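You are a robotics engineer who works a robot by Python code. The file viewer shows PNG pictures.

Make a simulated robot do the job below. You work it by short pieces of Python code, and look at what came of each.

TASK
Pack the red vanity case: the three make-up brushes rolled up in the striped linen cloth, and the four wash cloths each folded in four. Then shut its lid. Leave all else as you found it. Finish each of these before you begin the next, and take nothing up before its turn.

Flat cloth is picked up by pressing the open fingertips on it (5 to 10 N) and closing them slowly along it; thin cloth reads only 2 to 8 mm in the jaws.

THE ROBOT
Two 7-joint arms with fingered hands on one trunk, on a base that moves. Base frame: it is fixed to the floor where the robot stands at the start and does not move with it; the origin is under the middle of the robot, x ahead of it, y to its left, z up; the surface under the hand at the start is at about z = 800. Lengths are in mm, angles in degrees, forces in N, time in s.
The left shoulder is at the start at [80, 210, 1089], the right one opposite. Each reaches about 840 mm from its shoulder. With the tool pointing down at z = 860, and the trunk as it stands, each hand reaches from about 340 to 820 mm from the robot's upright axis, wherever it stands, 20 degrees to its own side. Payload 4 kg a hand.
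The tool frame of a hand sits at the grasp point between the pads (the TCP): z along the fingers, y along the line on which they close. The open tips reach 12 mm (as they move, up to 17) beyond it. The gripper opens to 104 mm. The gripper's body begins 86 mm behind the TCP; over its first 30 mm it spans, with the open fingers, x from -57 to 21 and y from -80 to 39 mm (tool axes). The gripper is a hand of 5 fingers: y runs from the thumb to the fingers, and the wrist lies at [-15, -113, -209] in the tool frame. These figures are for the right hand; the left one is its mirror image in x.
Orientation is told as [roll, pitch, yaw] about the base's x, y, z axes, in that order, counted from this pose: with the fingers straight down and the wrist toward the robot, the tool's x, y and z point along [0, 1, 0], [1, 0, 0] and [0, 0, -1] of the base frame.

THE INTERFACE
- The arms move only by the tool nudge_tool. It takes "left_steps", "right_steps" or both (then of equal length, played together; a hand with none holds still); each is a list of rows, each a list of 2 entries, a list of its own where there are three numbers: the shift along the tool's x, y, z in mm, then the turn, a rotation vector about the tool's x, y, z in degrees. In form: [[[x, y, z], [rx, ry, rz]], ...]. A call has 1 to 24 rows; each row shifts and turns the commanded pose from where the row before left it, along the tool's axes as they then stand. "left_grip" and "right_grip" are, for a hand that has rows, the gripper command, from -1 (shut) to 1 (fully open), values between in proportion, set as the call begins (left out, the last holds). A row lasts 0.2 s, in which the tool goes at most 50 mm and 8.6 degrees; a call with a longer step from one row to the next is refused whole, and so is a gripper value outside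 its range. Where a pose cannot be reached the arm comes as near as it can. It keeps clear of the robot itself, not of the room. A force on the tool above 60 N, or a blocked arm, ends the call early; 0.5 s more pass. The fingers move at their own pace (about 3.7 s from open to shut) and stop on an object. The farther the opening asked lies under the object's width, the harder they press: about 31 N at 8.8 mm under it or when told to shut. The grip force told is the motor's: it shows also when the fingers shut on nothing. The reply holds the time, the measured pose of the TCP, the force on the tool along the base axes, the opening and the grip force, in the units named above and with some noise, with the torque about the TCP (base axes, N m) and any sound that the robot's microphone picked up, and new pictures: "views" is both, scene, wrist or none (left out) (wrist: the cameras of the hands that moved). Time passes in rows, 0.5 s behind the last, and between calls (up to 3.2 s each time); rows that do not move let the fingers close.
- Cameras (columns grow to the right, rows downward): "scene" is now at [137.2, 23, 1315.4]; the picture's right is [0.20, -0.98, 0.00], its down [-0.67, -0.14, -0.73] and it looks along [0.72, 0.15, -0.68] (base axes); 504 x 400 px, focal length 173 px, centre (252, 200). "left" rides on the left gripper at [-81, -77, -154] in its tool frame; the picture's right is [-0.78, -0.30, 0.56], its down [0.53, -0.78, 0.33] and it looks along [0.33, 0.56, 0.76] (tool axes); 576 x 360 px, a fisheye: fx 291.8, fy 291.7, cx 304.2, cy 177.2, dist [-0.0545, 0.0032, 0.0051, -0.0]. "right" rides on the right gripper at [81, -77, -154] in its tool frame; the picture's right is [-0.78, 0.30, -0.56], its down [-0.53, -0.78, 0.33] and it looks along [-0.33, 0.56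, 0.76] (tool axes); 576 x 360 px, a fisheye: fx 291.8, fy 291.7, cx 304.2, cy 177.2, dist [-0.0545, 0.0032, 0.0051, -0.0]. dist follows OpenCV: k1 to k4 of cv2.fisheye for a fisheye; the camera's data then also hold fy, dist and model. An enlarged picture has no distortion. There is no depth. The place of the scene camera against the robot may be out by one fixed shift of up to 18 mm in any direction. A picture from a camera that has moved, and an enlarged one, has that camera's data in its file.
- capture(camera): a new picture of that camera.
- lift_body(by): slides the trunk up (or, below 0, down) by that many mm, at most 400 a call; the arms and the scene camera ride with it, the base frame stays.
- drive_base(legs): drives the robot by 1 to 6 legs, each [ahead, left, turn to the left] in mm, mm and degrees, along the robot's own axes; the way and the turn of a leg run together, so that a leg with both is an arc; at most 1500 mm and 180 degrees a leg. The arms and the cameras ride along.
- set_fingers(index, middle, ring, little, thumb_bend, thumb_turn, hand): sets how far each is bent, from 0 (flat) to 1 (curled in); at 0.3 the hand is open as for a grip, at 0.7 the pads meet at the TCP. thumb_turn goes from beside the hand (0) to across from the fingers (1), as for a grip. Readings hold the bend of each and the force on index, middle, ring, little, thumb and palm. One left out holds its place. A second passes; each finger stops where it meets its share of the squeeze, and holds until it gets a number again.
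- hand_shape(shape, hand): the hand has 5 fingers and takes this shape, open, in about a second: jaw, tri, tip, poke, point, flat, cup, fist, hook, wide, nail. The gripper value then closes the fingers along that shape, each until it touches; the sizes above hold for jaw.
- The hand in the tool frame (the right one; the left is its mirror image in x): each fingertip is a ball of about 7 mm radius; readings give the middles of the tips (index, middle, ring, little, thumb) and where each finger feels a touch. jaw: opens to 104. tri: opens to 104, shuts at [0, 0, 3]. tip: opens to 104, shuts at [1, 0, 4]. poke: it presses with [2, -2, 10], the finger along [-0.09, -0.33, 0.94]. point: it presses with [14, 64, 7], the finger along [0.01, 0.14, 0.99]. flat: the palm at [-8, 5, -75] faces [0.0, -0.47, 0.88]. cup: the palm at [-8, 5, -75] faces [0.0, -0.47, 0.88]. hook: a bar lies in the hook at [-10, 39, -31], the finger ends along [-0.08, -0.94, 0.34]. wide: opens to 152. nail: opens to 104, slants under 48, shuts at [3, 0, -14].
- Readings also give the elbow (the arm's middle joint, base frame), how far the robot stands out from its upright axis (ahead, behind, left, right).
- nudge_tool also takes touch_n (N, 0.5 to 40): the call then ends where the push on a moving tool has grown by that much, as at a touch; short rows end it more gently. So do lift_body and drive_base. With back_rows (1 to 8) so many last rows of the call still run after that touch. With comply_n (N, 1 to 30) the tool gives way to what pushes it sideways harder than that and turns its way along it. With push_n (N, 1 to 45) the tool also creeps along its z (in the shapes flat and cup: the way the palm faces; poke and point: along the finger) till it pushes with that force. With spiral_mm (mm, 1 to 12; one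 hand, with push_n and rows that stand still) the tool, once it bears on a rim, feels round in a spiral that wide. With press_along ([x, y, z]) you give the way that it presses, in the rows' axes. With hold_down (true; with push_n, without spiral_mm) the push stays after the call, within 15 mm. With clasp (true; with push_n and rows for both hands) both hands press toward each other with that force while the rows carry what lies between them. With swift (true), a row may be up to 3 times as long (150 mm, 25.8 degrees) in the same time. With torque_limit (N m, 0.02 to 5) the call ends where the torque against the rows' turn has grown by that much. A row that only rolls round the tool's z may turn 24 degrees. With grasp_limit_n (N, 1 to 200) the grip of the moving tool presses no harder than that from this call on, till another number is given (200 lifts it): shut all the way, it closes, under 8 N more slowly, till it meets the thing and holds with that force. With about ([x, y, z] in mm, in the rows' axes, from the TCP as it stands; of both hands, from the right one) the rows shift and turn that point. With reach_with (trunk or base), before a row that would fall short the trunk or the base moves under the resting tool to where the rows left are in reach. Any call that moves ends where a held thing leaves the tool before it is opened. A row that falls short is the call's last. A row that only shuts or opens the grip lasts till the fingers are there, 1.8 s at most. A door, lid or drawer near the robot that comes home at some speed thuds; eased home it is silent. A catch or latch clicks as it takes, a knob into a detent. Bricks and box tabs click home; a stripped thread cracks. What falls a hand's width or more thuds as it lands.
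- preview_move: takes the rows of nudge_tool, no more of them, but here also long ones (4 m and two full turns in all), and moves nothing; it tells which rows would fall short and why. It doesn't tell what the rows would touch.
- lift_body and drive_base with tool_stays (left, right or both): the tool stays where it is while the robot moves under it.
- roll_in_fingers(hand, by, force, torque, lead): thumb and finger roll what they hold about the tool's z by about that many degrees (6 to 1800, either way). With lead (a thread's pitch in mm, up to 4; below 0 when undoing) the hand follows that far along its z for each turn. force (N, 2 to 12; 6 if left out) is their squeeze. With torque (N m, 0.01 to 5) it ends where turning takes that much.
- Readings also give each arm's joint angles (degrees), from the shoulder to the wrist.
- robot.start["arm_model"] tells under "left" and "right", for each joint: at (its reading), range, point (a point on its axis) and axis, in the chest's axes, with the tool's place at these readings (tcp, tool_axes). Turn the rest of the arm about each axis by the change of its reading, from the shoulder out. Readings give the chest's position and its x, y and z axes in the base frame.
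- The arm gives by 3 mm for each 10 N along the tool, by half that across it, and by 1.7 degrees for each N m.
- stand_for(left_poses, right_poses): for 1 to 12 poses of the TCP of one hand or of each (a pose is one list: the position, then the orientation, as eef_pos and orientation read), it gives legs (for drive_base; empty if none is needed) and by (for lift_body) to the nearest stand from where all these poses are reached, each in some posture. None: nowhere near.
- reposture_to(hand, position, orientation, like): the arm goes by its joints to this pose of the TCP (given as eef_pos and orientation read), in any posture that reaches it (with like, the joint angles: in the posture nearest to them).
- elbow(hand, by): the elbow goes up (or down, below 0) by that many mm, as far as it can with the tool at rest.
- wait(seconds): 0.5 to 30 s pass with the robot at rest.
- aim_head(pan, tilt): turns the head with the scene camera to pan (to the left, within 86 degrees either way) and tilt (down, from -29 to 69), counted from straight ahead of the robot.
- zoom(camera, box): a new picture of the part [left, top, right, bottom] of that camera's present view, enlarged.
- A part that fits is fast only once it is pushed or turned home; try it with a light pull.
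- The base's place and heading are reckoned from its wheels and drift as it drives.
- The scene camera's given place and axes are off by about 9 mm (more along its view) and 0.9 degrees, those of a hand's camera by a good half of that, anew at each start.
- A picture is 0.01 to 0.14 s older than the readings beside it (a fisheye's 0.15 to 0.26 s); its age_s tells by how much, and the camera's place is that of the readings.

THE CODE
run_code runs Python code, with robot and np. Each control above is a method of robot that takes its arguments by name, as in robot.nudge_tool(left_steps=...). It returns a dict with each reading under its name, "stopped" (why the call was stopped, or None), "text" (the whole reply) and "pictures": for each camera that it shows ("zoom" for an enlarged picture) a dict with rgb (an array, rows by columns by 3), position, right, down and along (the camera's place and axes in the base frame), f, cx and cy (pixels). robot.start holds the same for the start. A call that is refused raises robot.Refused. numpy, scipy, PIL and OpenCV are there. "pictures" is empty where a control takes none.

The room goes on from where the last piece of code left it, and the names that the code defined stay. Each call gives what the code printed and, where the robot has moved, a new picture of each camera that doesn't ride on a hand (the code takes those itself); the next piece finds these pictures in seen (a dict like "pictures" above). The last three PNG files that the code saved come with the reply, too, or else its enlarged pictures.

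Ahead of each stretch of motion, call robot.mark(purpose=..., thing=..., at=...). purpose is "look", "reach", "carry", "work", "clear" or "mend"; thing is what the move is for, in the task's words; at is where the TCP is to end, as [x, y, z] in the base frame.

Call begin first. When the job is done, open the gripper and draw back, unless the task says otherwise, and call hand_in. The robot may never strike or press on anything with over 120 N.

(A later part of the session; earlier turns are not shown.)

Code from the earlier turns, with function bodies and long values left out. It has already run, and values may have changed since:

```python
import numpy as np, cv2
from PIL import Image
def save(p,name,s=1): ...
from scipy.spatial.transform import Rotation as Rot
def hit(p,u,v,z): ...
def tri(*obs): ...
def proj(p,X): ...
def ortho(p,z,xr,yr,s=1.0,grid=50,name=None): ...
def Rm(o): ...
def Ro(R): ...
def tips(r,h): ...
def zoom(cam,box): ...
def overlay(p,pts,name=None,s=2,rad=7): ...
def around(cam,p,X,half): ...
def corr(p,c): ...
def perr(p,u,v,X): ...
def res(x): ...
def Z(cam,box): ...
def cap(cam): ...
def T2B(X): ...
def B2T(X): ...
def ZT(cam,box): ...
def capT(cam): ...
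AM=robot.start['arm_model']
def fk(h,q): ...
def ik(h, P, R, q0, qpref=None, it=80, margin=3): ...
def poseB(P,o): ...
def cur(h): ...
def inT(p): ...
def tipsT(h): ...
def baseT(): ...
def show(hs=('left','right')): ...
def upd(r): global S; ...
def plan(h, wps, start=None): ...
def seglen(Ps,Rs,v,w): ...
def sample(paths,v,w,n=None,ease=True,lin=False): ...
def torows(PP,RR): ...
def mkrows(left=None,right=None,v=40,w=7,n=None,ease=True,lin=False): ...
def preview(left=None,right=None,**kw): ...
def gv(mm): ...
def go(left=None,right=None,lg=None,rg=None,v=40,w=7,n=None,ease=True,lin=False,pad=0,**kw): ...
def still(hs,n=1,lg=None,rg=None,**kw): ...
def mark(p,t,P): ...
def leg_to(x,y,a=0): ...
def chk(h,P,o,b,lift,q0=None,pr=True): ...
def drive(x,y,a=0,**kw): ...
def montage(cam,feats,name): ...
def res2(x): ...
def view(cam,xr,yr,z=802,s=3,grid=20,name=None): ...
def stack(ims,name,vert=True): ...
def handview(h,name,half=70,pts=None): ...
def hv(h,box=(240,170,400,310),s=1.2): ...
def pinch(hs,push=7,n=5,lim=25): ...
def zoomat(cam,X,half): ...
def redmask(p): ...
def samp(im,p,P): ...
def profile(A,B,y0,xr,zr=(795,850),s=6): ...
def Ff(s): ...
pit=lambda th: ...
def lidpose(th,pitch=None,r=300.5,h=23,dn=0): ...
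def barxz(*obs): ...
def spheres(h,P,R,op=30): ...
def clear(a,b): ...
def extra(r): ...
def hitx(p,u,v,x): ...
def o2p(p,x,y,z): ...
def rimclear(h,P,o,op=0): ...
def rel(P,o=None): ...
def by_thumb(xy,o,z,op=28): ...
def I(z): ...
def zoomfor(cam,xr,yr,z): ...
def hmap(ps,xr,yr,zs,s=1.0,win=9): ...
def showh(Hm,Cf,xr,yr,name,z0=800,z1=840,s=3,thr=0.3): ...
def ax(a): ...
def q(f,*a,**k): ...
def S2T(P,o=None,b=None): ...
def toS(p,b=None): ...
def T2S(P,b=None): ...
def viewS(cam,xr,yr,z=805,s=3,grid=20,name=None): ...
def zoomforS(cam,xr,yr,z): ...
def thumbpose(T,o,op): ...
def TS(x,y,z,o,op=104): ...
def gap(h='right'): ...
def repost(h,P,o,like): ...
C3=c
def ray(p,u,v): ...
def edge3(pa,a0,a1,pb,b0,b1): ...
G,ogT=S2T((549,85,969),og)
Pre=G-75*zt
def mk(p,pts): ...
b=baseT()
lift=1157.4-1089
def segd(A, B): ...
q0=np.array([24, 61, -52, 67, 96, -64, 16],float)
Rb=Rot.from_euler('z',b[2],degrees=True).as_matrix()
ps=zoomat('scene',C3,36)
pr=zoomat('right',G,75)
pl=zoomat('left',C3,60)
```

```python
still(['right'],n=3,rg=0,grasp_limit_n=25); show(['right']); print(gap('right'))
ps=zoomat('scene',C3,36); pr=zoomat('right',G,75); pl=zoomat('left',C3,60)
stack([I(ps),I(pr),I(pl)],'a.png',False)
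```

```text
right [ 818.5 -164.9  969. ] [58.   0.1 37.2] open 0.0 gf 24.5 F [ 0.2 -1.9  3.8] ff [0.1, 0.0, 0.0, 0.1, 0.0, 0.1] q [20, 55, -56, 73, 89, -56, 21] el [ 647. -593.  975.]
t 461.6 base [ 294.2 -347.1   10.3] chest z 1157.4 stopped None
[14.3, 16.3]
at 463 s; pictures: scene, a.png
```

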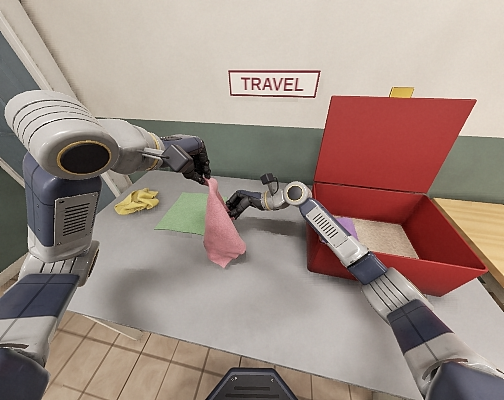

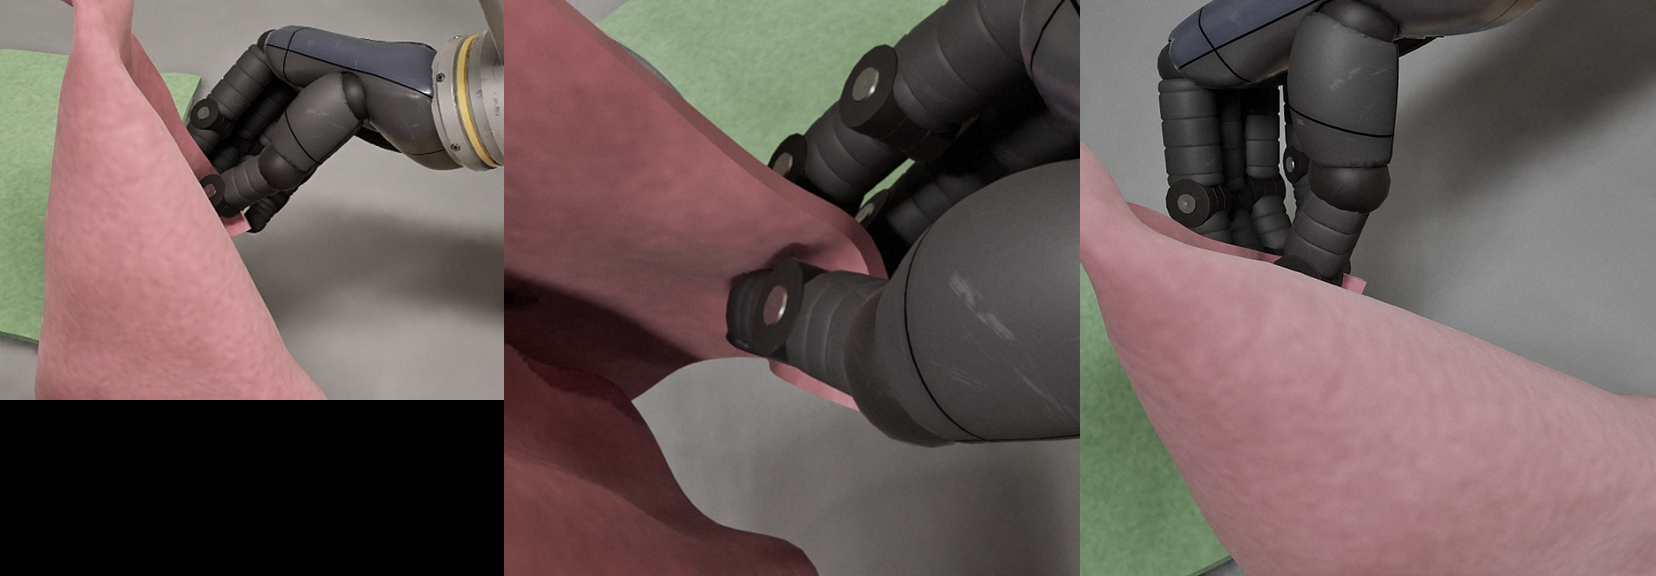

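```python
print(T2S(cur('right')[0]), T2S(cur('left')[0]))
Lw=[S2T((500,135,1125),[0,-18,-18]),S2T((500,153,1092),[0,-16,-15]),S2T((500,160,1062),[0,-15,-12])]
Rw=[S2T((525,5,992),[40,-5,24]),S2T((508,-28,1028),[18,-11,19]),S2T((500,-39,1062),[0,-15,15])]
for l,r_ in zip(Lw,Rw):
    print(round(np.linalg.norm(l[0]-r_[0])),clear(spheres('left',l[0],Rm(l[1]),0),spheres('right',r_[0],Rm(r_[1]),0)))
preview(Lw,Rw)
```

```text
[548.5  85.4 969. ] [ 500.5  109.9 1149.5]
188 (152, [769.0, -132.0, 1123.0], [840.0, -245.0, 1021.0])
192 (96, [636.0, -178.0, 1219.0], [690.0, -311.0, 1182.0])
199 (43, [641.0, -178.0, 1191.0], [655.0, -272.0, 1191.0])
every row is in reach
left fingertips at the last pose, as now bent (base frame): [[769.0, 67.0, 1059.0], [761.0, 85.0, 1059.0], [755.0, 99.0, 1061.0], [751.0, 114.0, 1074.0], [753.0, 71.0, 1057.0]]
right fingertips at the last pose, as now bent (base frame): [[840.0, -101.0, 1059.0], [850.0, -119.0, 1057.0], [857.0, -133.0, 1062.0], [865.0, -146.0, 1074.0], [834.0, -114.0, 1056.0]]
at 463 s; pictures: scene
```

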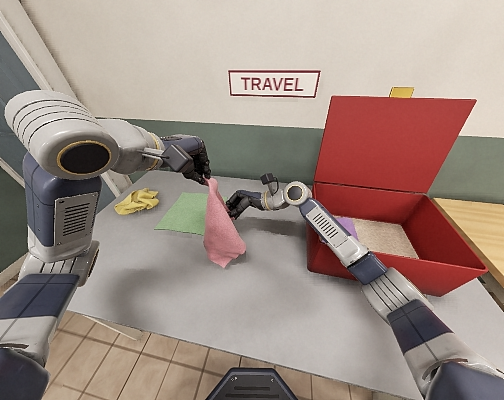

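```python
mark('mend','pink wash cloth',Rw[-1][0])
go(left=Lw,right=Rw,v=24,w=6); show(['left','right']); print(gap('left'),gap('right'))
Cc=S2T((490,60,980))
stack([I(zoomat('scene',Cc,75)),I(capT('left')),I(capT('right'))],'a.png',False)
```

```text
left [ 757.8 -104.8 1062.4] [ -0.7 -15.3  -1.8] open 0.0 gf 25.0 F [  1.3 -10.5   0.3] ff [0.0, 0.0, 0.0, 0.0, 0.0, 0.0] q [38, 61, -45, 120, 40, -100, 30] el [498.  78. 998.]
right [ 791.5 -293.5 1062.6] [ -0.3 -15.3  25.7] open 0.0 gf 25.1 F [-2.   8.8 -0.6] ff [0.0, 0.0, 0.1, 0.1, 0.1, 0.0] q [30, 84, -67, 114, 46, -89, 59] el [ 690. -651. 1120.]
t 465.5 base [ 294.2 -347.1   10.3] chest z 1157.8 stopped None
[15.7, 16.1] [13.9, 15.0]
at 466 s; pictures: scene, a.png
```

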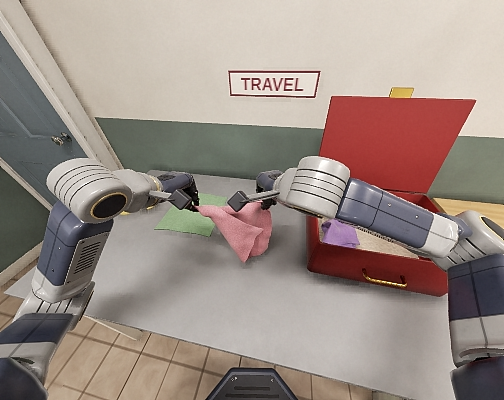

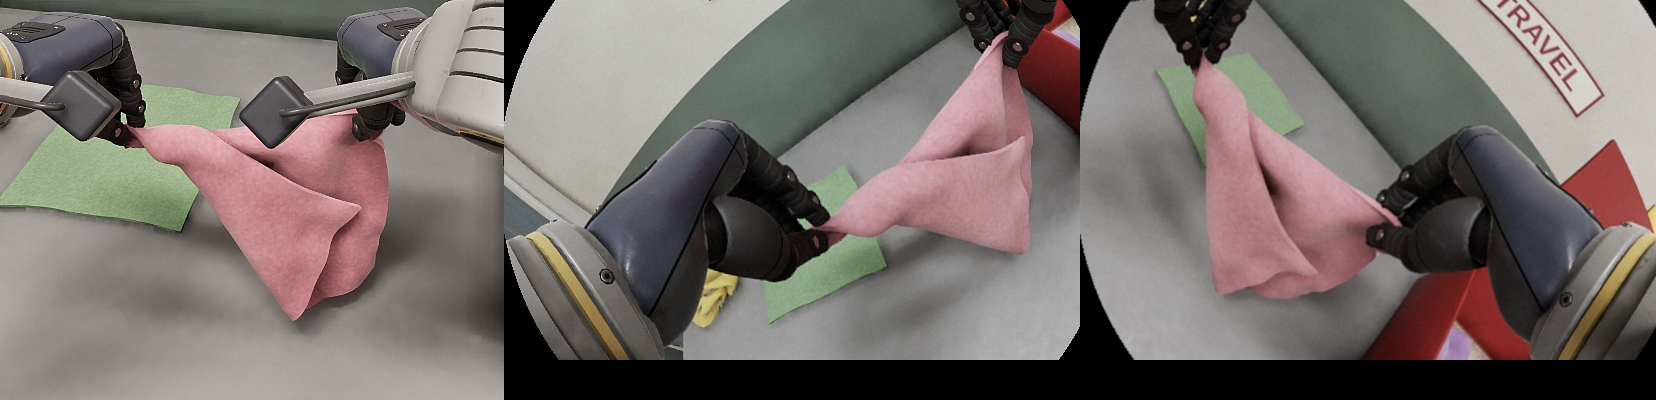

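```python
Cc=S2T((495,120,1045))
stack([I(zoomat('scene',Cc,32)),I(zoomat('left',Cc,80)),I(zoomat('right',Cc,60))],'a.png',False)
Cc=S2T((495,-20,1045))
stack([I(zoomat('scene',Cc,32)),I(zoomat('left',Cc,60)),I(zoomat('right',Cc,90))],'b.png',False)
```

```text
at 466 s; pictures: a.png, b.png
```

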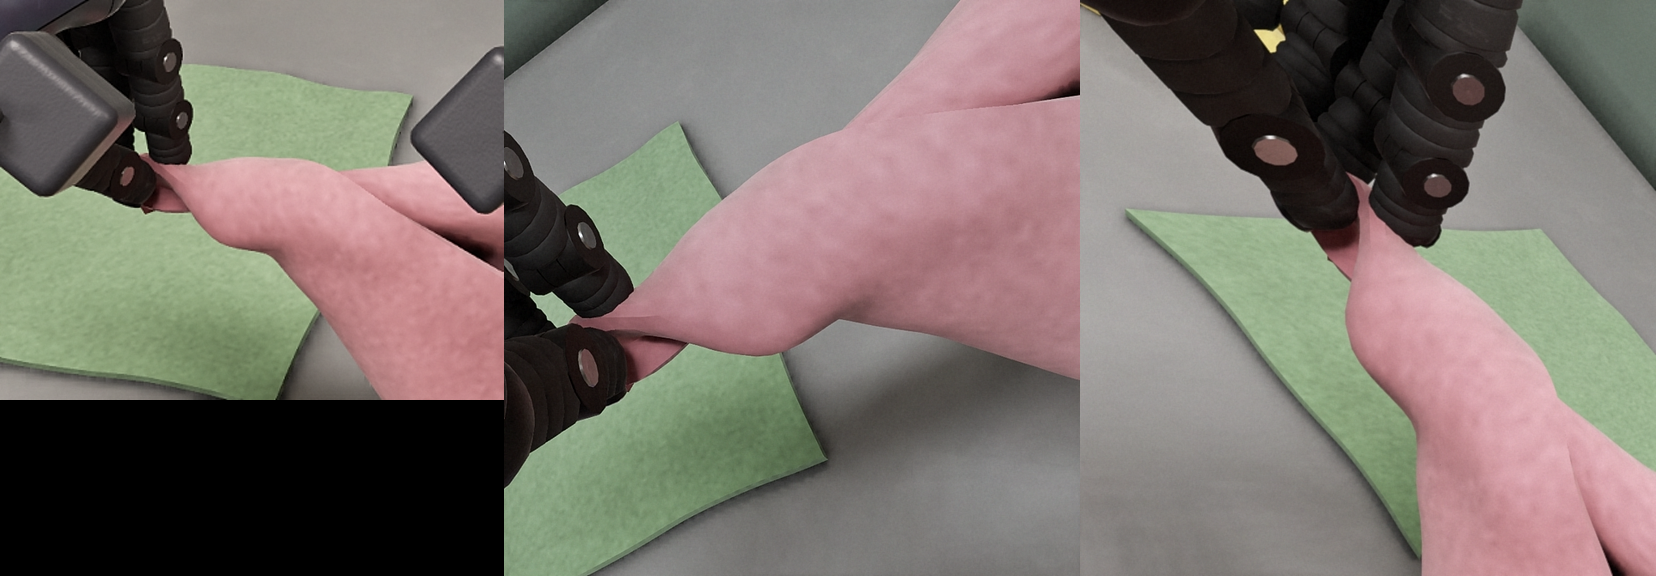

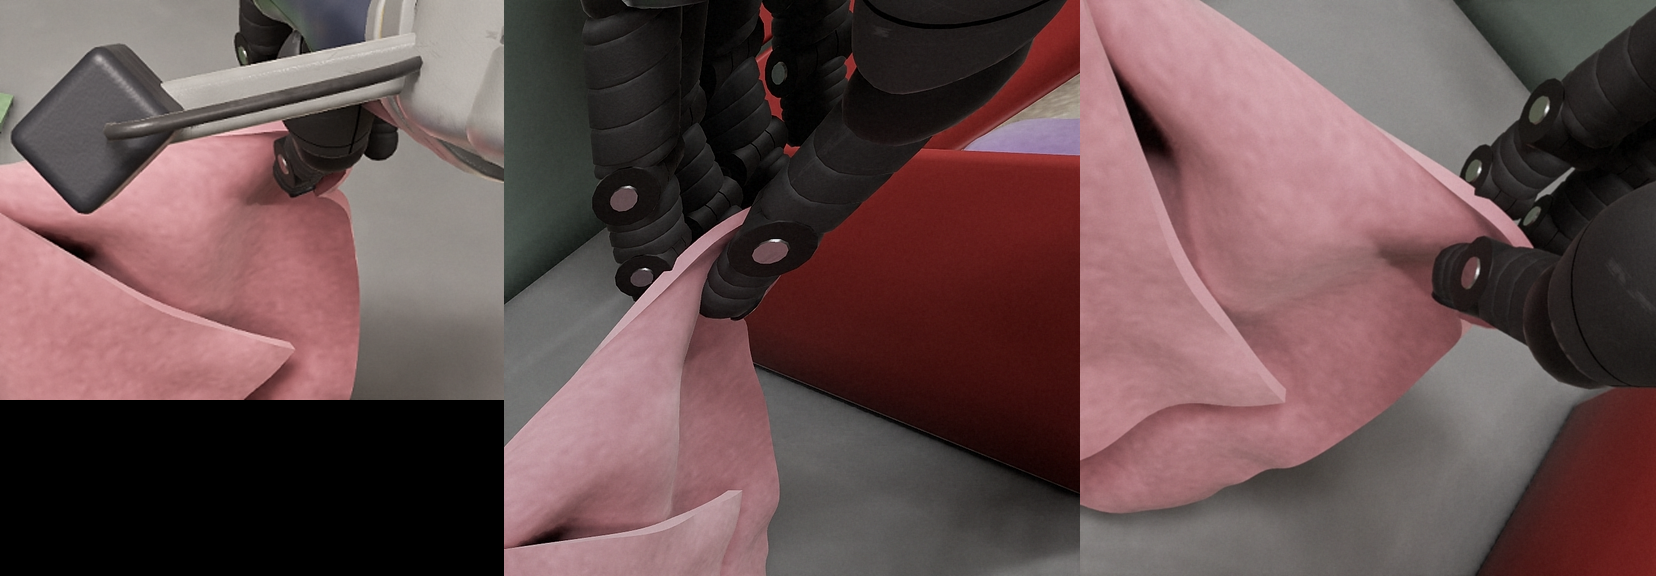

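```python
Lw=[S2T((500,150,1045),[-20,-12,-15]),S2T((500,135,1015),[-45,-5,-15])]
Rw=[S2T((500,-20,1110),[0,-15,15]),S2T((500,5,1150),[-8,-18,15])]
Pl,ol=Lw[-1]; Lb=(Pl-Rm(ol)[:,2]*60,ol)
for l,r_ in zip(Lw+[Lb],Rw+[Rw[-1]]):
    print(round(np.linalg.norm(l[0]-r_[0])),clear(spheres('left',l[0],Rm(l[1]),46),spheres('right',r_[0],Rm(r_[1]),0)))
print(q(preview,Lw+[Lb],Rw+[Rw[-1]])[:300])
```

```text
182 (83, [647.0, -124.0, 1198.0], [652.0, -253.0, 1239.0])
187 (121, [675.0, -66.0, 1174.0], [636.0, -211.0, 1261.0])
195 (145, [675.0, -23.0, 1216.0], [636.0, -211.0, 1261.0])
every row is in reach
left fingertips at the last pose, as now bent (base frame): [[767.0, 87.0, 1058.0], [762.0, 100.0, 1045.0], [758.0, 114.0, 1037.0], [758.0, 133.0, 1036.0], [752.0, 92.0, 1054.0]]
right fingertips at the last pose, as now bent (base frame): [[829.0, -60.0, 1147.0], [833.0, -81.0
at 466 s; pictures: scene
```

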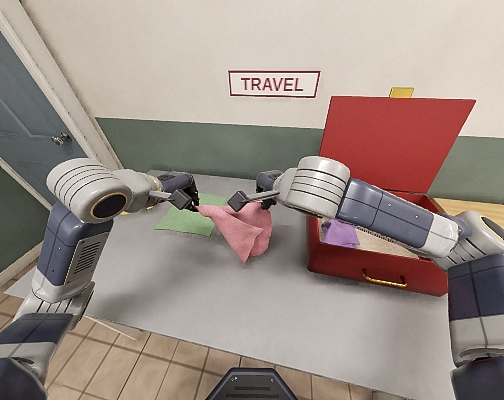

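```python
mark('mend','pink wash cloth',Lb[0])
go(left=Lw,right=Rw,v=26,w=6); show(['left','right'])
still(['left'],n=1,lg=46)
go(left=[Lb],v=22,pad=2); show(['left','right'])
Cc=S2T((495,60,1000))
stack([I(zoomat('scene',Cc,75)),I(capT('left')),I(capT('right'))],'a.png',False)
```

```text
left [ 761.1 -121.5 1017. ] [-45.   -5.1  -4.1] open 0.0 gf 25.4 F [ 3.4 -6.3  7.9] ff [0.0, 0.1, 0.0, 0.1, 0.0, 0.1] q [42, 41, -31, 102, 71, -89, 21] el [446.  29. 921.]
right [ 786.1 -253.8 1146.2] [ -7.9 -17.6  25.2] open 0.0 gf 25.2 F [ -1.1   4.7 -10.2] ff [0.0, 0.1, 0.0, 0.0, 0.1, 0.0] q [16, 100, -63, 104, 51, -100, 60] el [ 709. -581. 1201.]
t 468.7 base [ 294.2 -347.1   10.3] chest z 1158.4 stopped None
left [ 762.4  -80.9 1054.8] [-45.2  -4.8  -4.7] open 46.7 gf 0.0 F [ 1.5 -2.8 -1.8] ff [0.0, 0.0, 0.1, 0.0, 0.1, 0.0] q [43, 49, -26, 96, 77, -94, 20] el [462.  56. 950.]
right [ 787.  -254.8 1149.5] [ -7.9 -17.6  25.2] open 0.0 gf 25.2 F [ 0.6  1.1 -0.2] ff [0.0, 0.1, 0.0, 0.1, 0.0, 0.0] q [16, 100, -63, 103, 51, -100, 60] el [ 709. -581. 1203.]
t 472.3 base [ 294.2 -347.1   10.3] chest z 1158.4 stopped None
at 473 s; pictures: scene, a.png
```

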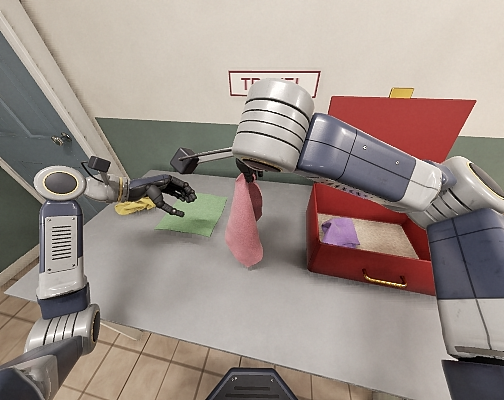

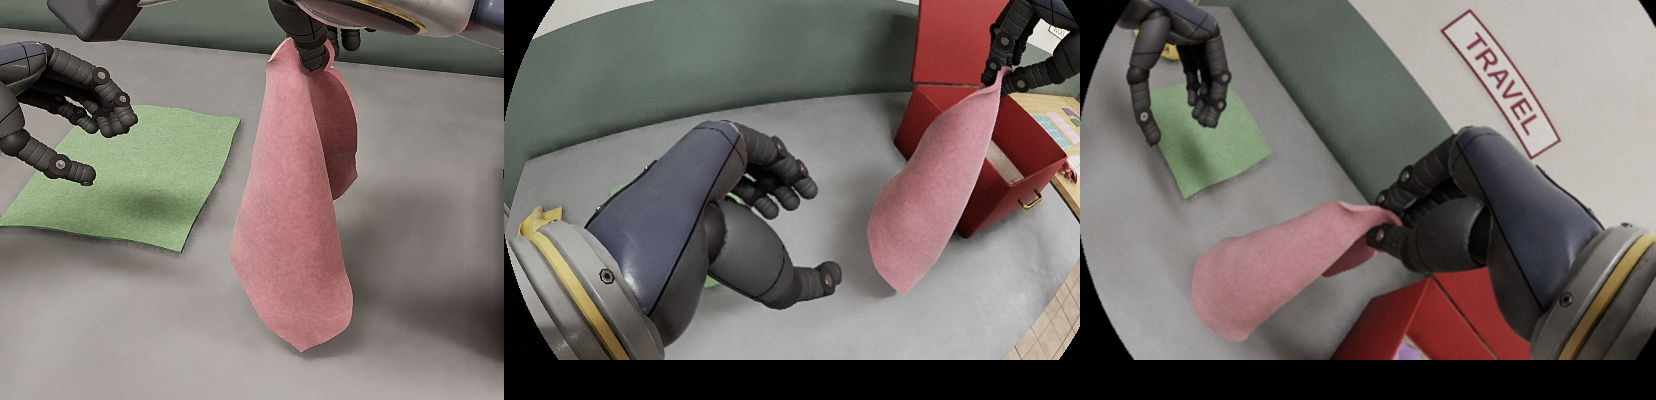

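```python
Cc=S2T((505,15,1010))
a1=ZT('scene',[205,160,290,280]); a2=zoomat('left',Cc,135); a3=zoomat('right',Cc,120)
print(a1['rgb'].shape)
stack([I(a1).resize((int(a1['rgb'].shape[1]*1.5),int(a1['rgb'].shape[0]*1.5)),Image.LANCZOS),I(a2),I(a3)],'a.png',False)
Cc=S2T((505,15,1120))
stack([I(zoomat('scene',Cc,25)),I(zoomat('left',Cc,55)),I(zoomat('right',Cc,75))],'b.png',False)
```

```text
(400, 504, 3)
at 476 s; pictures: a.png, b.png
```

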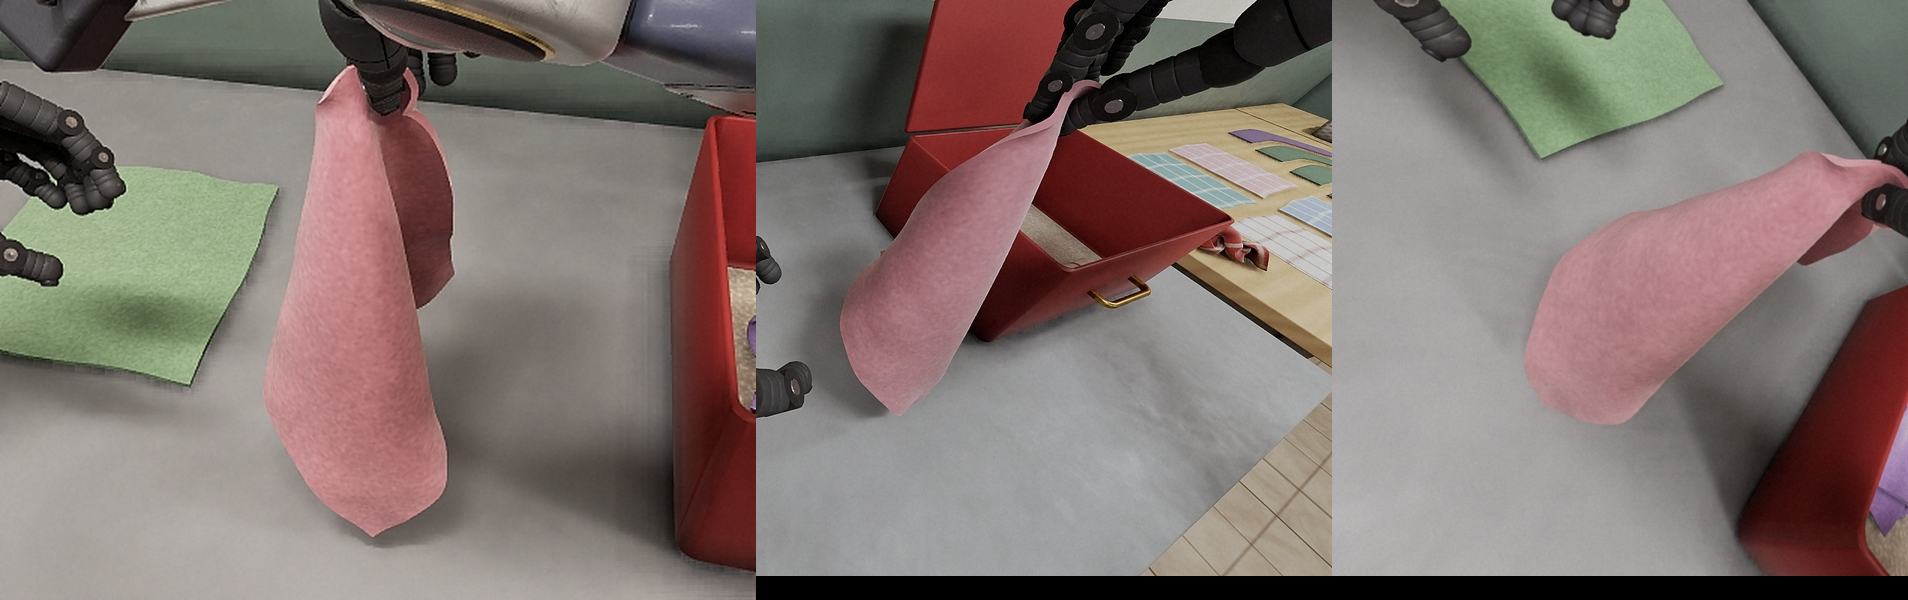

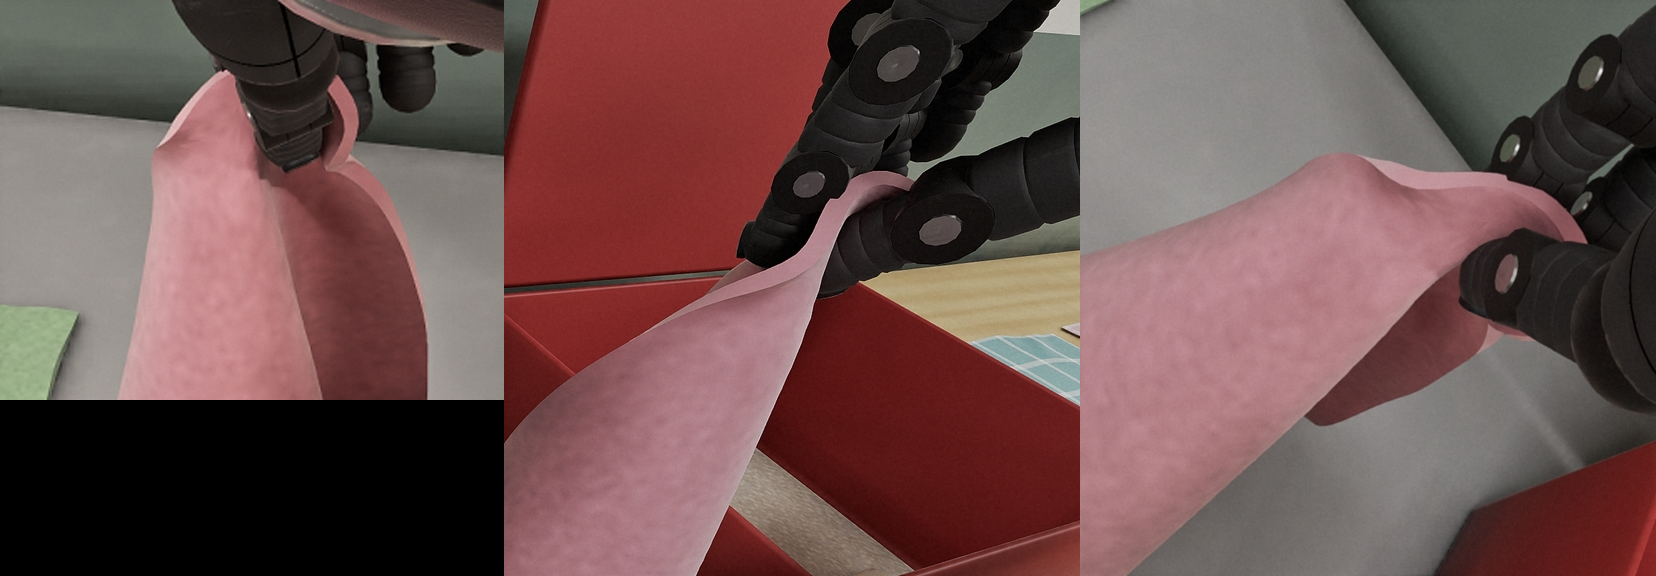

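```python
b=baseT(); q0=np.array([16, 100, -63, 103, 51, -100, 60],float)
for o in ([-30,-15,80],[-20,-15,80],[-30,-10,95],[-35,-20,70]):
    P,oo=S2T((510,0,1150),o)
    chk('right',P,oo,b,69,q0)
    print(q(preview,None,[(P,oo)])[:120].split('\n')[0])
```

```text
r [ 796. -256. 1150.] [-30. -15.  90.] OK [ 26  81 -48 101  72 -75 -20] el [ 687. -637. 1100.] wr [ 702. -415. 1303.]
every row is in reach
r [ 796. -256. 1150.] [-20. -15.  90.] OK [ 23  81 -44  93  79 -81 -23] el [ 692. -619. 1096.] wr [ 736. -418. 1316.]
every row is in reach
r [ 796. -256. 1150.] [-30. -10. 105.] OK [ 22  80 -42  92  82 -83 -41] el [ 692. -615. 1093.] wr [ 743. -420. 1316.]
every row is in reach
r [ 796. -256. 1150.] [-35. -20.  80.] OK [ 29  83 -56 110  56 -70  -1] el [ 683. -652. 1113.] wr [ 658. -404. 1280.]
every row is in reach
at 476 s; pictures: scene
```

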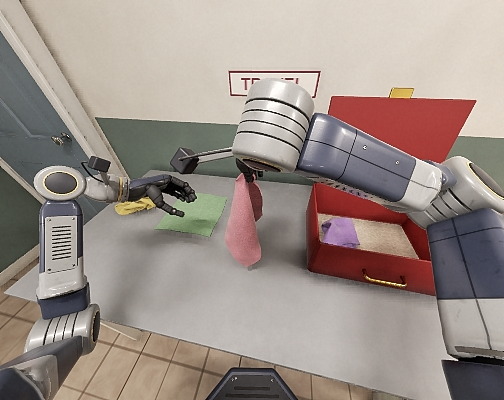

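```python
Rw=[S2T((510,5,1152),[-24,-15,85])]
mark('mend','pink wash cloth',Rw[0][0])
go(right=Rw,v=26,w=6,pad=3); show(['right'])
Cc=S2T((505,30,1000))
stack([I(zoomat('scene',Cc,70)),I(zoomat('left',Cc,135)),I(zoomat('right',Cc,120))],'a.png',False)
```

```text
right [ 795.  -251.  1152.2] [-24.1 -15.2  95.1] open 0.0 gf 25.2 F [0.9 1.4 0.8] ff [0.0, 0.0, 0.0, 0.1, 0.0, 0.0] q [29, 86, -51, 95, 87, -72, -26] el [ 692. -648. 1124.]
t 479.5 base [ 294.2 -347.1   10.3] chest z 1157.9 stopped None
at 481 s; pictures: scene, a.png
```

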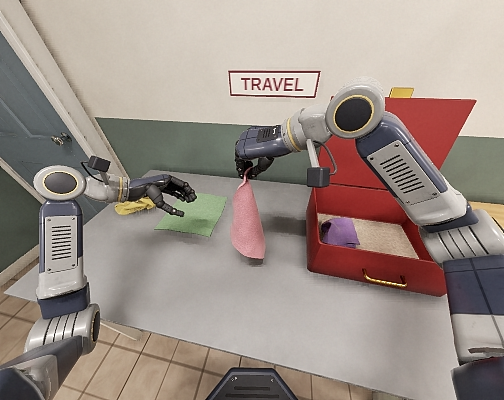

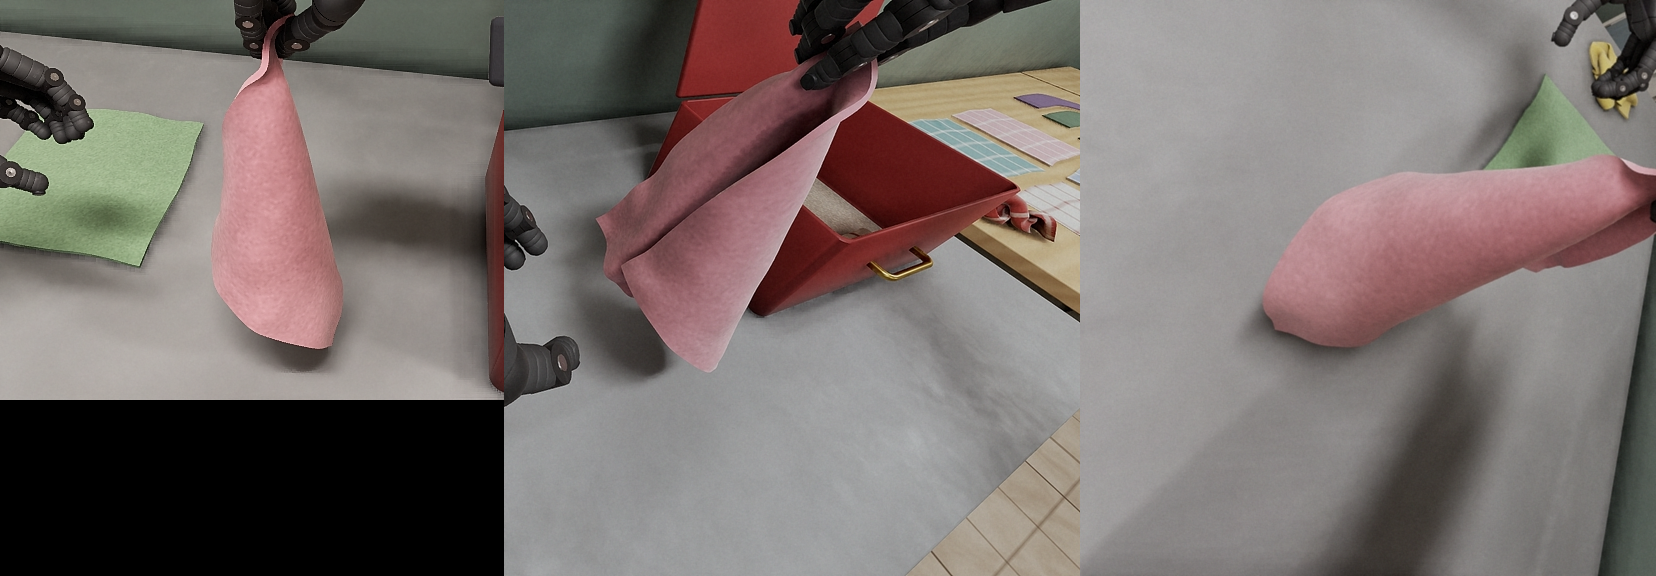

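```python
Cc=S2T((505,30,1000))
pl=toS(zoomat('left',Cc,135)); ps=toS(zoomat('scene',Cc,70)); pr=toS(zoomat('right',Cc,120))
TCP=T2S(cur('right')[0]); print(TCP, pl['position'], pl['along'])
def onsph(p,u,v,c,R):
    o,d=ray(p,u,v); bb=d@(o-c); cc=(o-c)@(o-c)-R*R; D=bb*bb-cc
    if D<0: return None
    return [(o+d*(-bb+s*np.sqrt(D))).round() for s in (-1,1)]
for nm,(u,v) in dict(D=(118,262),B=(93,218),near=(208,372),A=(125,295)).items():
    for R in ((195,205,215,225) if nm in 'DB' else (230,260,300,320)): print(nm,R,onsph(pl,u,v,TCP,R))
print(tri((pl,208,372),(ps,332,346)))
p2=zoomat('left',S2T((510,45,950)),55)
stack([I(pl),I(p2)],'a.png',False)
```

```text
[ 510.     5.  1152.2] [ 436.7  252.8 1212. ] [ 0.5 -0.5 -0.7]
D 195 [array([ 467.,  195., 1141.]), array([541.,  53., 966.])]
D 205 [array([ 462.,  204., 1152.]), array([546.,  43., 954.])]
D 215 [array([ 457.,  213., 1163.]), array([550.,  35., 943.])]
D 225 [array([ 453.,  222., 1174.]), array([555.,  26., 933.])]
B 195 [array([ 477.,  197., 1148.]), array([586.,  49., 978.])]
B 205 [array([ 471.,  206., 1159.]), array([593.,  40., 968.])]
B 215 [array([ 465.,  215., 1168.]), array([599.,  31., 958.])]
B 225 [array([ 459.,  223., 1177.]), array([605.,  23., 949.])]
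near 230 [array([ 436.,  222., 1172.]), array([433.,  41., 939.])]
near 260 [array([ 437.,  248., 1206.]), array([432.,  14., 904.])]
near 300 [array([ 437.,  280., 1247.]), array([432., -17., 863.])]
near 320 [array([ 437.,  295., 1266.]), array([432., -32., 844.])]
A 230 [array([ 448.,  225., 1175.]), array([525.,  42., 926.])]
A 260 [array([ 438.,  249., 1207.]), array([534.,  18., 894.])]
A 300 [array([ 426.,  278., 1246.]), array([546., -10., 855.])]
A 320 [array([ 421.,  291., 1264.]), array([552., -24., 836.])]
(array([441.4, -27.6, 866.1]), [13.7, 13.7])
at 482 s; pictures: a.png
```

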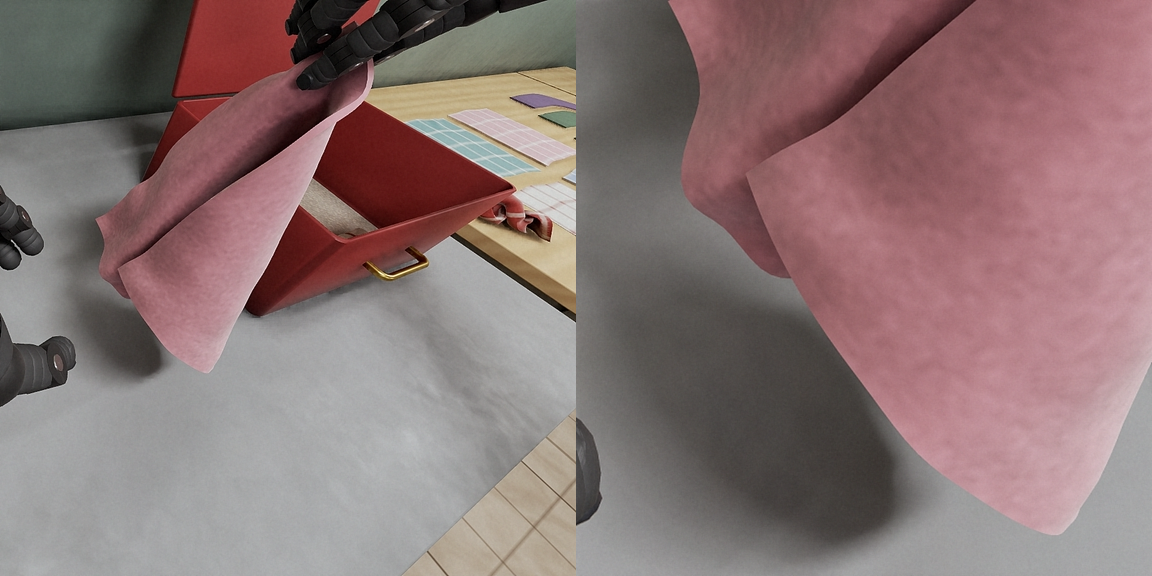

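```python
print(AM['right']['range'])
q0=np.array([29, 86, -51, 95, 87, -72, -26],float)
for P,o in (((510,5,1152),[-24,-15,125]),((510,5,1152),[-24,-15,135]),((490,0,1152),[-24,-15,140]),((490,0,1152),[-24,-15,150])):
    P,oo=S2T(P,o)
    chk('right',P,oo,b,69,q0)
    print(q(preview,None,[(P,oo)])[:220].split('\n')[0])
```

```text
[[-107.0, 107.0], [-66.0, 124.0], [-147.0, 147.0], [2.0, 147.0], [-164.0, 164.0], [-115.0, 115.0], [-172.0, 172.0]]
r [ 795. -251. 1152.] [-24. -15. 135.] OK [  10   81  -29   63   98 -103  -73] el [ 701. -550. 1093.] wr [ 856. -415. 1313.]
every row is in reach
r [ 795. -251. 1152.] [-24. -15. 145.] OK [   6   84  -27   53   99 -111  -83] el [ 704. -529. 1108.] wr [ 883. -402. 1313.]
every row is in reach
r [ 776. -259. 1152.] [-24. -15. 150.] OK [   8   84  -31   55  106 -112  -84] el [ 705. -540. 1110.] wr [ 877. -402. 1313.]
every row is in reach
r [ 776. -259. 1152.] [-24. -15. 160.] OK [  10   93  -52   44  126 -112  -98] el [ 708. -557. 1163.] wr [ 900. -381. 1313.]
every row is in reach
at 482 s; pictures: scene
```

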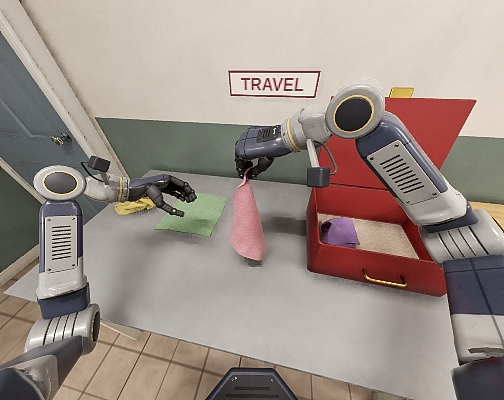

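```python
Rw=[S2T((495,0,1155),[-24,-15,140])]
GL,oL=S2T((475,31,968),[-52,0,-17]); PreL=GL-Rm(oL)[:,2]*95
qL=np.array([43, 49, -26, 96, 77, -94, 20],float)
chk('left',PreL,oL,b,69,qL); chk('left',GL,oL,b,69,qL)
print(clear(spheres('left',GL,Rm(oL),46),spheres('right',Rw[0][0],Rm(Rw[0][1]),0)))
print(q(preview,[(PreL,oL),(GL,oL)],Rw+Rw)[:200])
```

```text
l [ 765. -157. 1026.] [-52.   0.  -7.] OK [ 46  48 -44  96  82 -81  28] el [442.  57. 949.] wr [ 669.   28. 1143.]
l [ 756. -232.  968.] [-52.   0.  -7.] OK [ 44  38 -54 102  71 -71  30] el [422.  24. 915.] wr [ 661.  -46. 1085.]
(102, [688.0, -152.0, 1127.0], [771.0, -247.0, 1175.0])
every row is in reach
left fingertips at the last pose, as now bent (base frame): [[819.0, -59.0, 969.0], [818.0, -49.0, 956.0], [817.0, -35.0, 945.0], [817.0, -17.0, 941.0], [758.0, -61.0, 965.0]]
ri
at 482 s; pictures: scene
```

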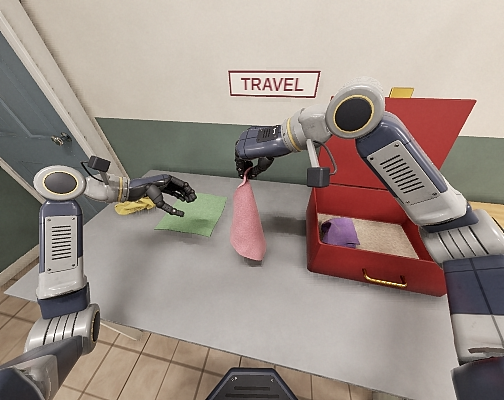

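```python
PreL=GL-Rm(oL)[:,2]*115
mark('mend','pink wash cloth',PreL)
go(left=[(PreL,oL)],right=Rw,v=26,w=6,pad=3); show(['left','right'])
Cc=S2T((495,45,975))
ps=zoomat('scene',Cc,45); pl=zoomat('left',Cc,85); pr=zoomat('right',Cc,75)
stack([I(ps),I(pl),I(pr)],'a.png',False)
```

```text
left [ 766.7 -141.9 1038.1] [-51.9   0.   -6.7] open 46.7 gf 0.0 F [ 1.1 -0.8 -0.2] ff [0.0, 0.1, 0.0, 0.0, 0.0, 0.0] q [37, 45, -28, 96, 76, -91, 27] el [470.  32. 935.]
right [ 781.1 -258.3 1155.3] [-23.7 -15.  150.5] open 0.0 gf 25.1 F [-0.5  0.4  0.3] ff [0.0, 0.0, 0.0, 0.0, 0.1, 0.0] q [14, 88, -43, 55, 118, -107, -86] el [ 714. -566. 1135.]
t 484.7 base [ 294.2 -347.1   10.3] chest z 1158.6 stopped None
at 486 s; pictures: scene, a.png
```

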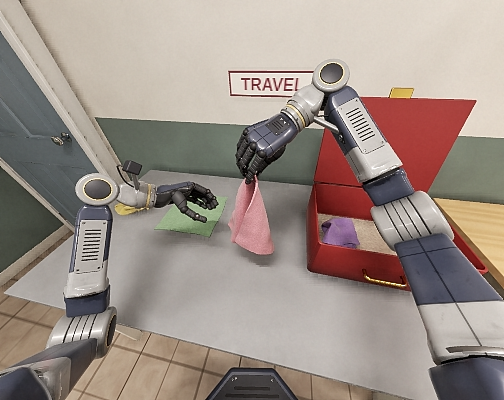

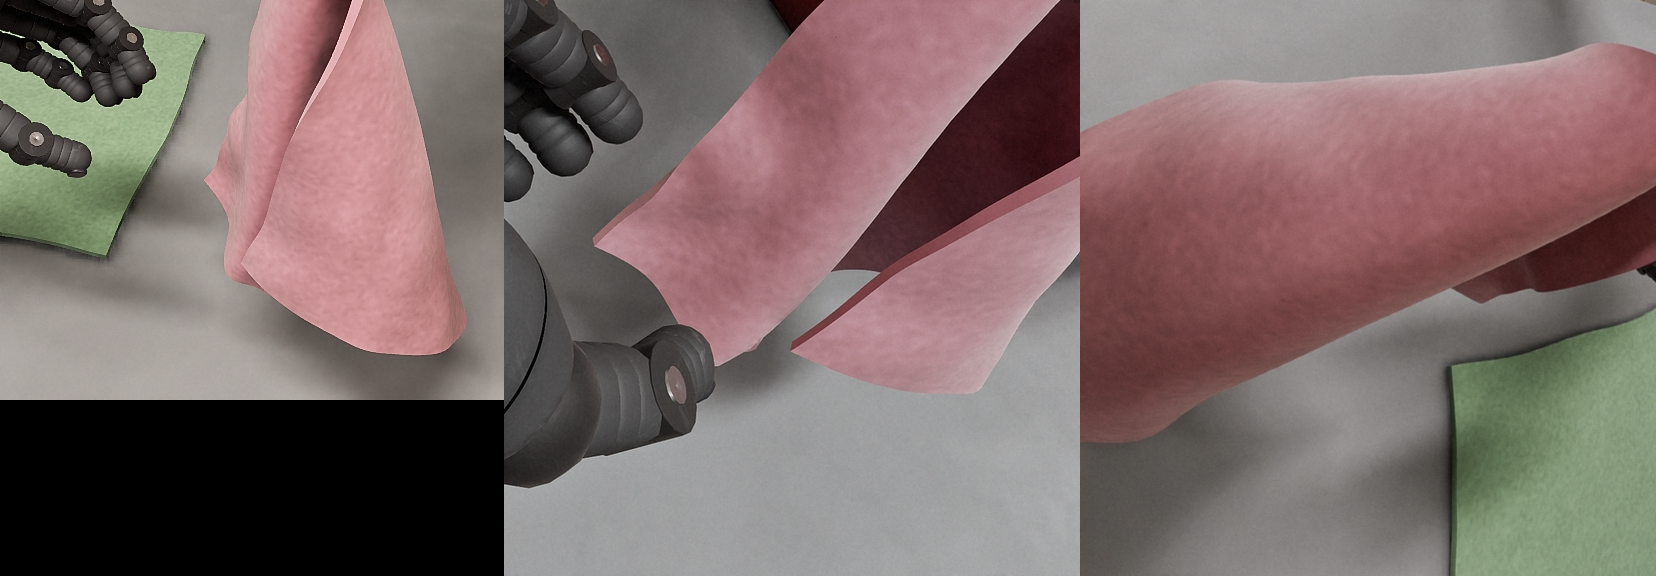

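```python
psS,plS,prS=toS(ps),toS(pl),toS(pr)
D3=tri((psS,243,262),(plS,288,348)); B3=tri((psS,205,179),(plS,90,243),(prS,402,302)); print(D3,B3)
def curve3(pa,A,pb,B):
    # points of polyline A (camera a) matched to polyline B (camera b) by the epipolar rule
    Bs=np.concatenate([np.linspace(B[i],B[i+1],30) for i in range(len(B)-1)]); out=[]
    for a in A:
        best=min(((tri((pa,*a),(pb,*bb))) for bb in Bs),key=lambda t:t[1][0]+t[1][1]); out.append(best)
    return out
print('top edge',curve3(plS,[(340,305),(380,272),(450,232),(570,165)],psS,np.array([(243,262),(262,230),(275,180),(300,120),(330,70),(357,0)],float)))
print('low edge',curve3(plS,[(330,368),(380,385),(440,393),(472,392)],psS,np.array([(243,262),(258,285),(310,320),(365,350),(445,353),(467,325)],float)))
# ridge of the neighbouring fold: silhouettes in both cameras
print('ridge',curve3(plS,[(250,345),(300,300),(340,260),(400,185),(460,110)],psS,np.array([(235,283),(250,250),(262,200),(280,130),(310,60),(330,0)],float)))
print(T2S(cur('left')[0]), [T2S(t).round() for t in tipsT('left')])
```

```text
(array([465.6,  50.3, 963.9]), [0.4, 0.4]) (array([532.9,  79.6, 949.7]), [1.1, 1.5, 0.7])
top edge [(array([465.9,  40.4, 986.2]), [0.1, 0.1]), (array([ 465.9,   35.5, 1004.5]), [0.2, 0.2]), (array([ 461.9,   30.1, 1030.1]), [0.1, 0.1]), (array([ 456.3,   20.3, 1064.6]), [0.2, 0.2])]
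low edge [(array([453.8,  44.7, 968.1]), [0.0, 0.0]), (array([441.7,  40.4, 977.5]), [0.2, 0.2]), (array([431.2,  39. , 994.8]), [0.0, 0.0]), (array([ 427.6,   40.5, 1007. ]), [0.0, 0.0])]
ridge [(array([474.4,  52. , 949.9]), [0.0, 0.0]), (array([474.4,  44.3, 976.8]), [0.2, 0.2]), (array([475.5,  39.4, 998.7]), [0.1, 0.1]), (array([ 479.5,   31.6, 1029.6]), [0.0, 0.0]), (array([ 483.4,   23.6, 1055.7]), [0.0, 0.0])]
[ 501.6  117.4 1038.1] [array([ 528.,  102., 1041.]), array([ 532.,  112., 1027.]), array([ 535.,  125., 1016.]), array([ 542.,  142., 1013.]), array([ 471.,  124., 1037.])]
at 486 s; pictures: none, as the robot has not moved
```

```python
t=np.array([0,-0.4,0.92]); t/=np.linalg.norm(t)
for p,a0,a1 in ((plS,(288,348),(350,376)),(psS,(243,262),(310,320))):
    n=np.cross(ray(p,*a0)[1],ray(p,*a1)[1]); e=np.cross(n,t); e/=np.linalg.norm(e); 
    if e[1]>0: e=-e
    print('low edge dir',e.round(2),'normal',np.cross(t,e).round(2))
for z in (960,980,1000):
    print(z,'left sil',[hit(plS,u,v,z)[:2].round().tolist() for u,v in [(250,345),(300,300),(340,260),(400,185),(460,110)]])
    print(z,'scene sil',[hit(psS,u,v,z)[:2].round().tolist() for u,v in [(225,270),(230,215),(240,160),(246,100),(252,40)]])
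    print(z,'scene hidden edge',[hit(psS,u,v,z)[:2].round().tolist() for u,v in [(243,262),(262,230),(275,180)]])
print(plS['position'],psS['position'])
a1=zoomat('scene',S2T((480,45,985)),22); a2=zoomat('left',S2T((480,45,985)),55)
stack([I(a1),I(a2)],'a.png',False)
```

```text
low edge dir [-0.7 -0.7 -0.3] normal [ 0.8 -0.6 -0.3]
low edge dir [-0.5 -0.8 -0.3] normal [ 0.8 -0.5 -0.2]
960 left sil [[473.0, 58.0], [476.0, 31.0], [480.0, 6.0], [491.0, -43.0], [505.0, -104.0]]
960 scene sil [[463.0, 60.0], [499.0, 61.0], [540.0, 59.0], [590.0, 59.0], [647.0, 60.0]]
960 scene hidden edge [[468.0, 51.0], [489.0, 43.0], [525.0, 38.0]]
980 left sil [[472.0, 71.0], [474.0, 47.0], [478.0, 23.0], [488.0, -22.0], [501.0, -77.0]]
980 scene sil [[449.0, 57.0], [483.0, 58.0], [522.0, 56.0], [570.0, 56.0], [624.0, 57.0]]
980 scene hidden edge [[453.0, 48.0], [473.0, 40.0], [507.0, 35.0]]
1000 left sil [[470.0, 84.0], [472.0, 62.0], [475.0, 41.0], [485.0, -0.0], [496.0, -51.0]]
1000 scene sil [[434.0, 54.0], [467.0, 54.0], [504.0, 52.0], [549.0, 53.0], [601.0, 54.0]]
1000 scene hidden edge [[439.0, 45.0], [458.0, 38.0], [490.0, 33.0]]
[ 451.4  209.4 1195. ] [ 162.6   -8.6 1378.8]
at 486 s; pictures: a.png
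```

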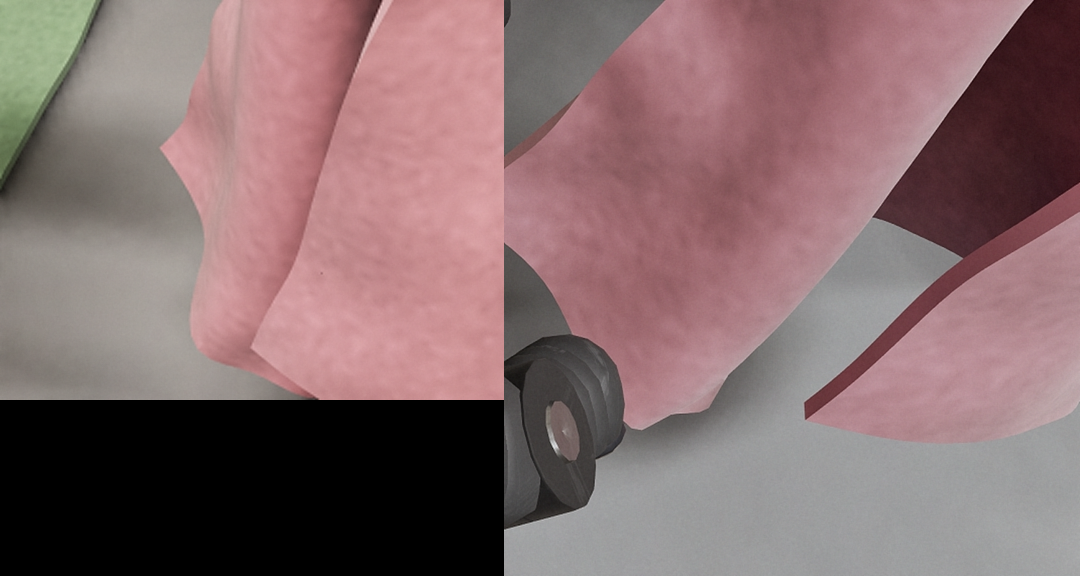

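```python
GL,oL=S2T((452,31,984),[-62,0,0]); W1=GL-Rm(oL)[:,2]*55
qL=np.array([37, 45, -28, 96, 76, -91, 27],float)
chk('left',W1,oL,b,69,qL); chk('left',GL,oL,b,69,qL)
print(q(preview,[(W1,oL),(GL,oL)],None)[:100].split('\n')[0])
mark('mend','pink wash cloth',GL)
go(left=[(W1,oL),(GL,oL)],lg=36,v=16,w=5,pad=1); show(['left'])
Cc=S2T((465,40,985))
stack([I(zoomat('scene',Cc,30)),I(zoomat('left',Cc,70)),I(zoomat('right',Cc,75))],'a.png',False)
```

```text
l [ 725. -188. 1010.] [-62.   0.  10.] OK [ 58  25 -52 118  65 -73  42] el [363. -12. 883.] wr [ 576.  -20. 1095.]
l [ 733. -236.  984.] [-62.   0.  10.] OK [ 54  20 -58 118  55 -67  44] el [358. -38. 873.] wr [ 584.  -68. 1069.]
every row is in reach
left [ 732.2 -235.7  984.2] [-61.8   0.   10.2] open 36.6 gf 0.2 F [ 1.8 -1.3 -1. ] ff [0.0, 0.0, 0.0, 0.0, 0.0, 0.0] q [36, 13, -37, 120, 51, -74, 39] el [368. -76. 863.]
t 488.6 base [ 294.2 -347.1   10.3] chest z 1158.7 stopped None
at 490 s; pictures: scene, a.png
```

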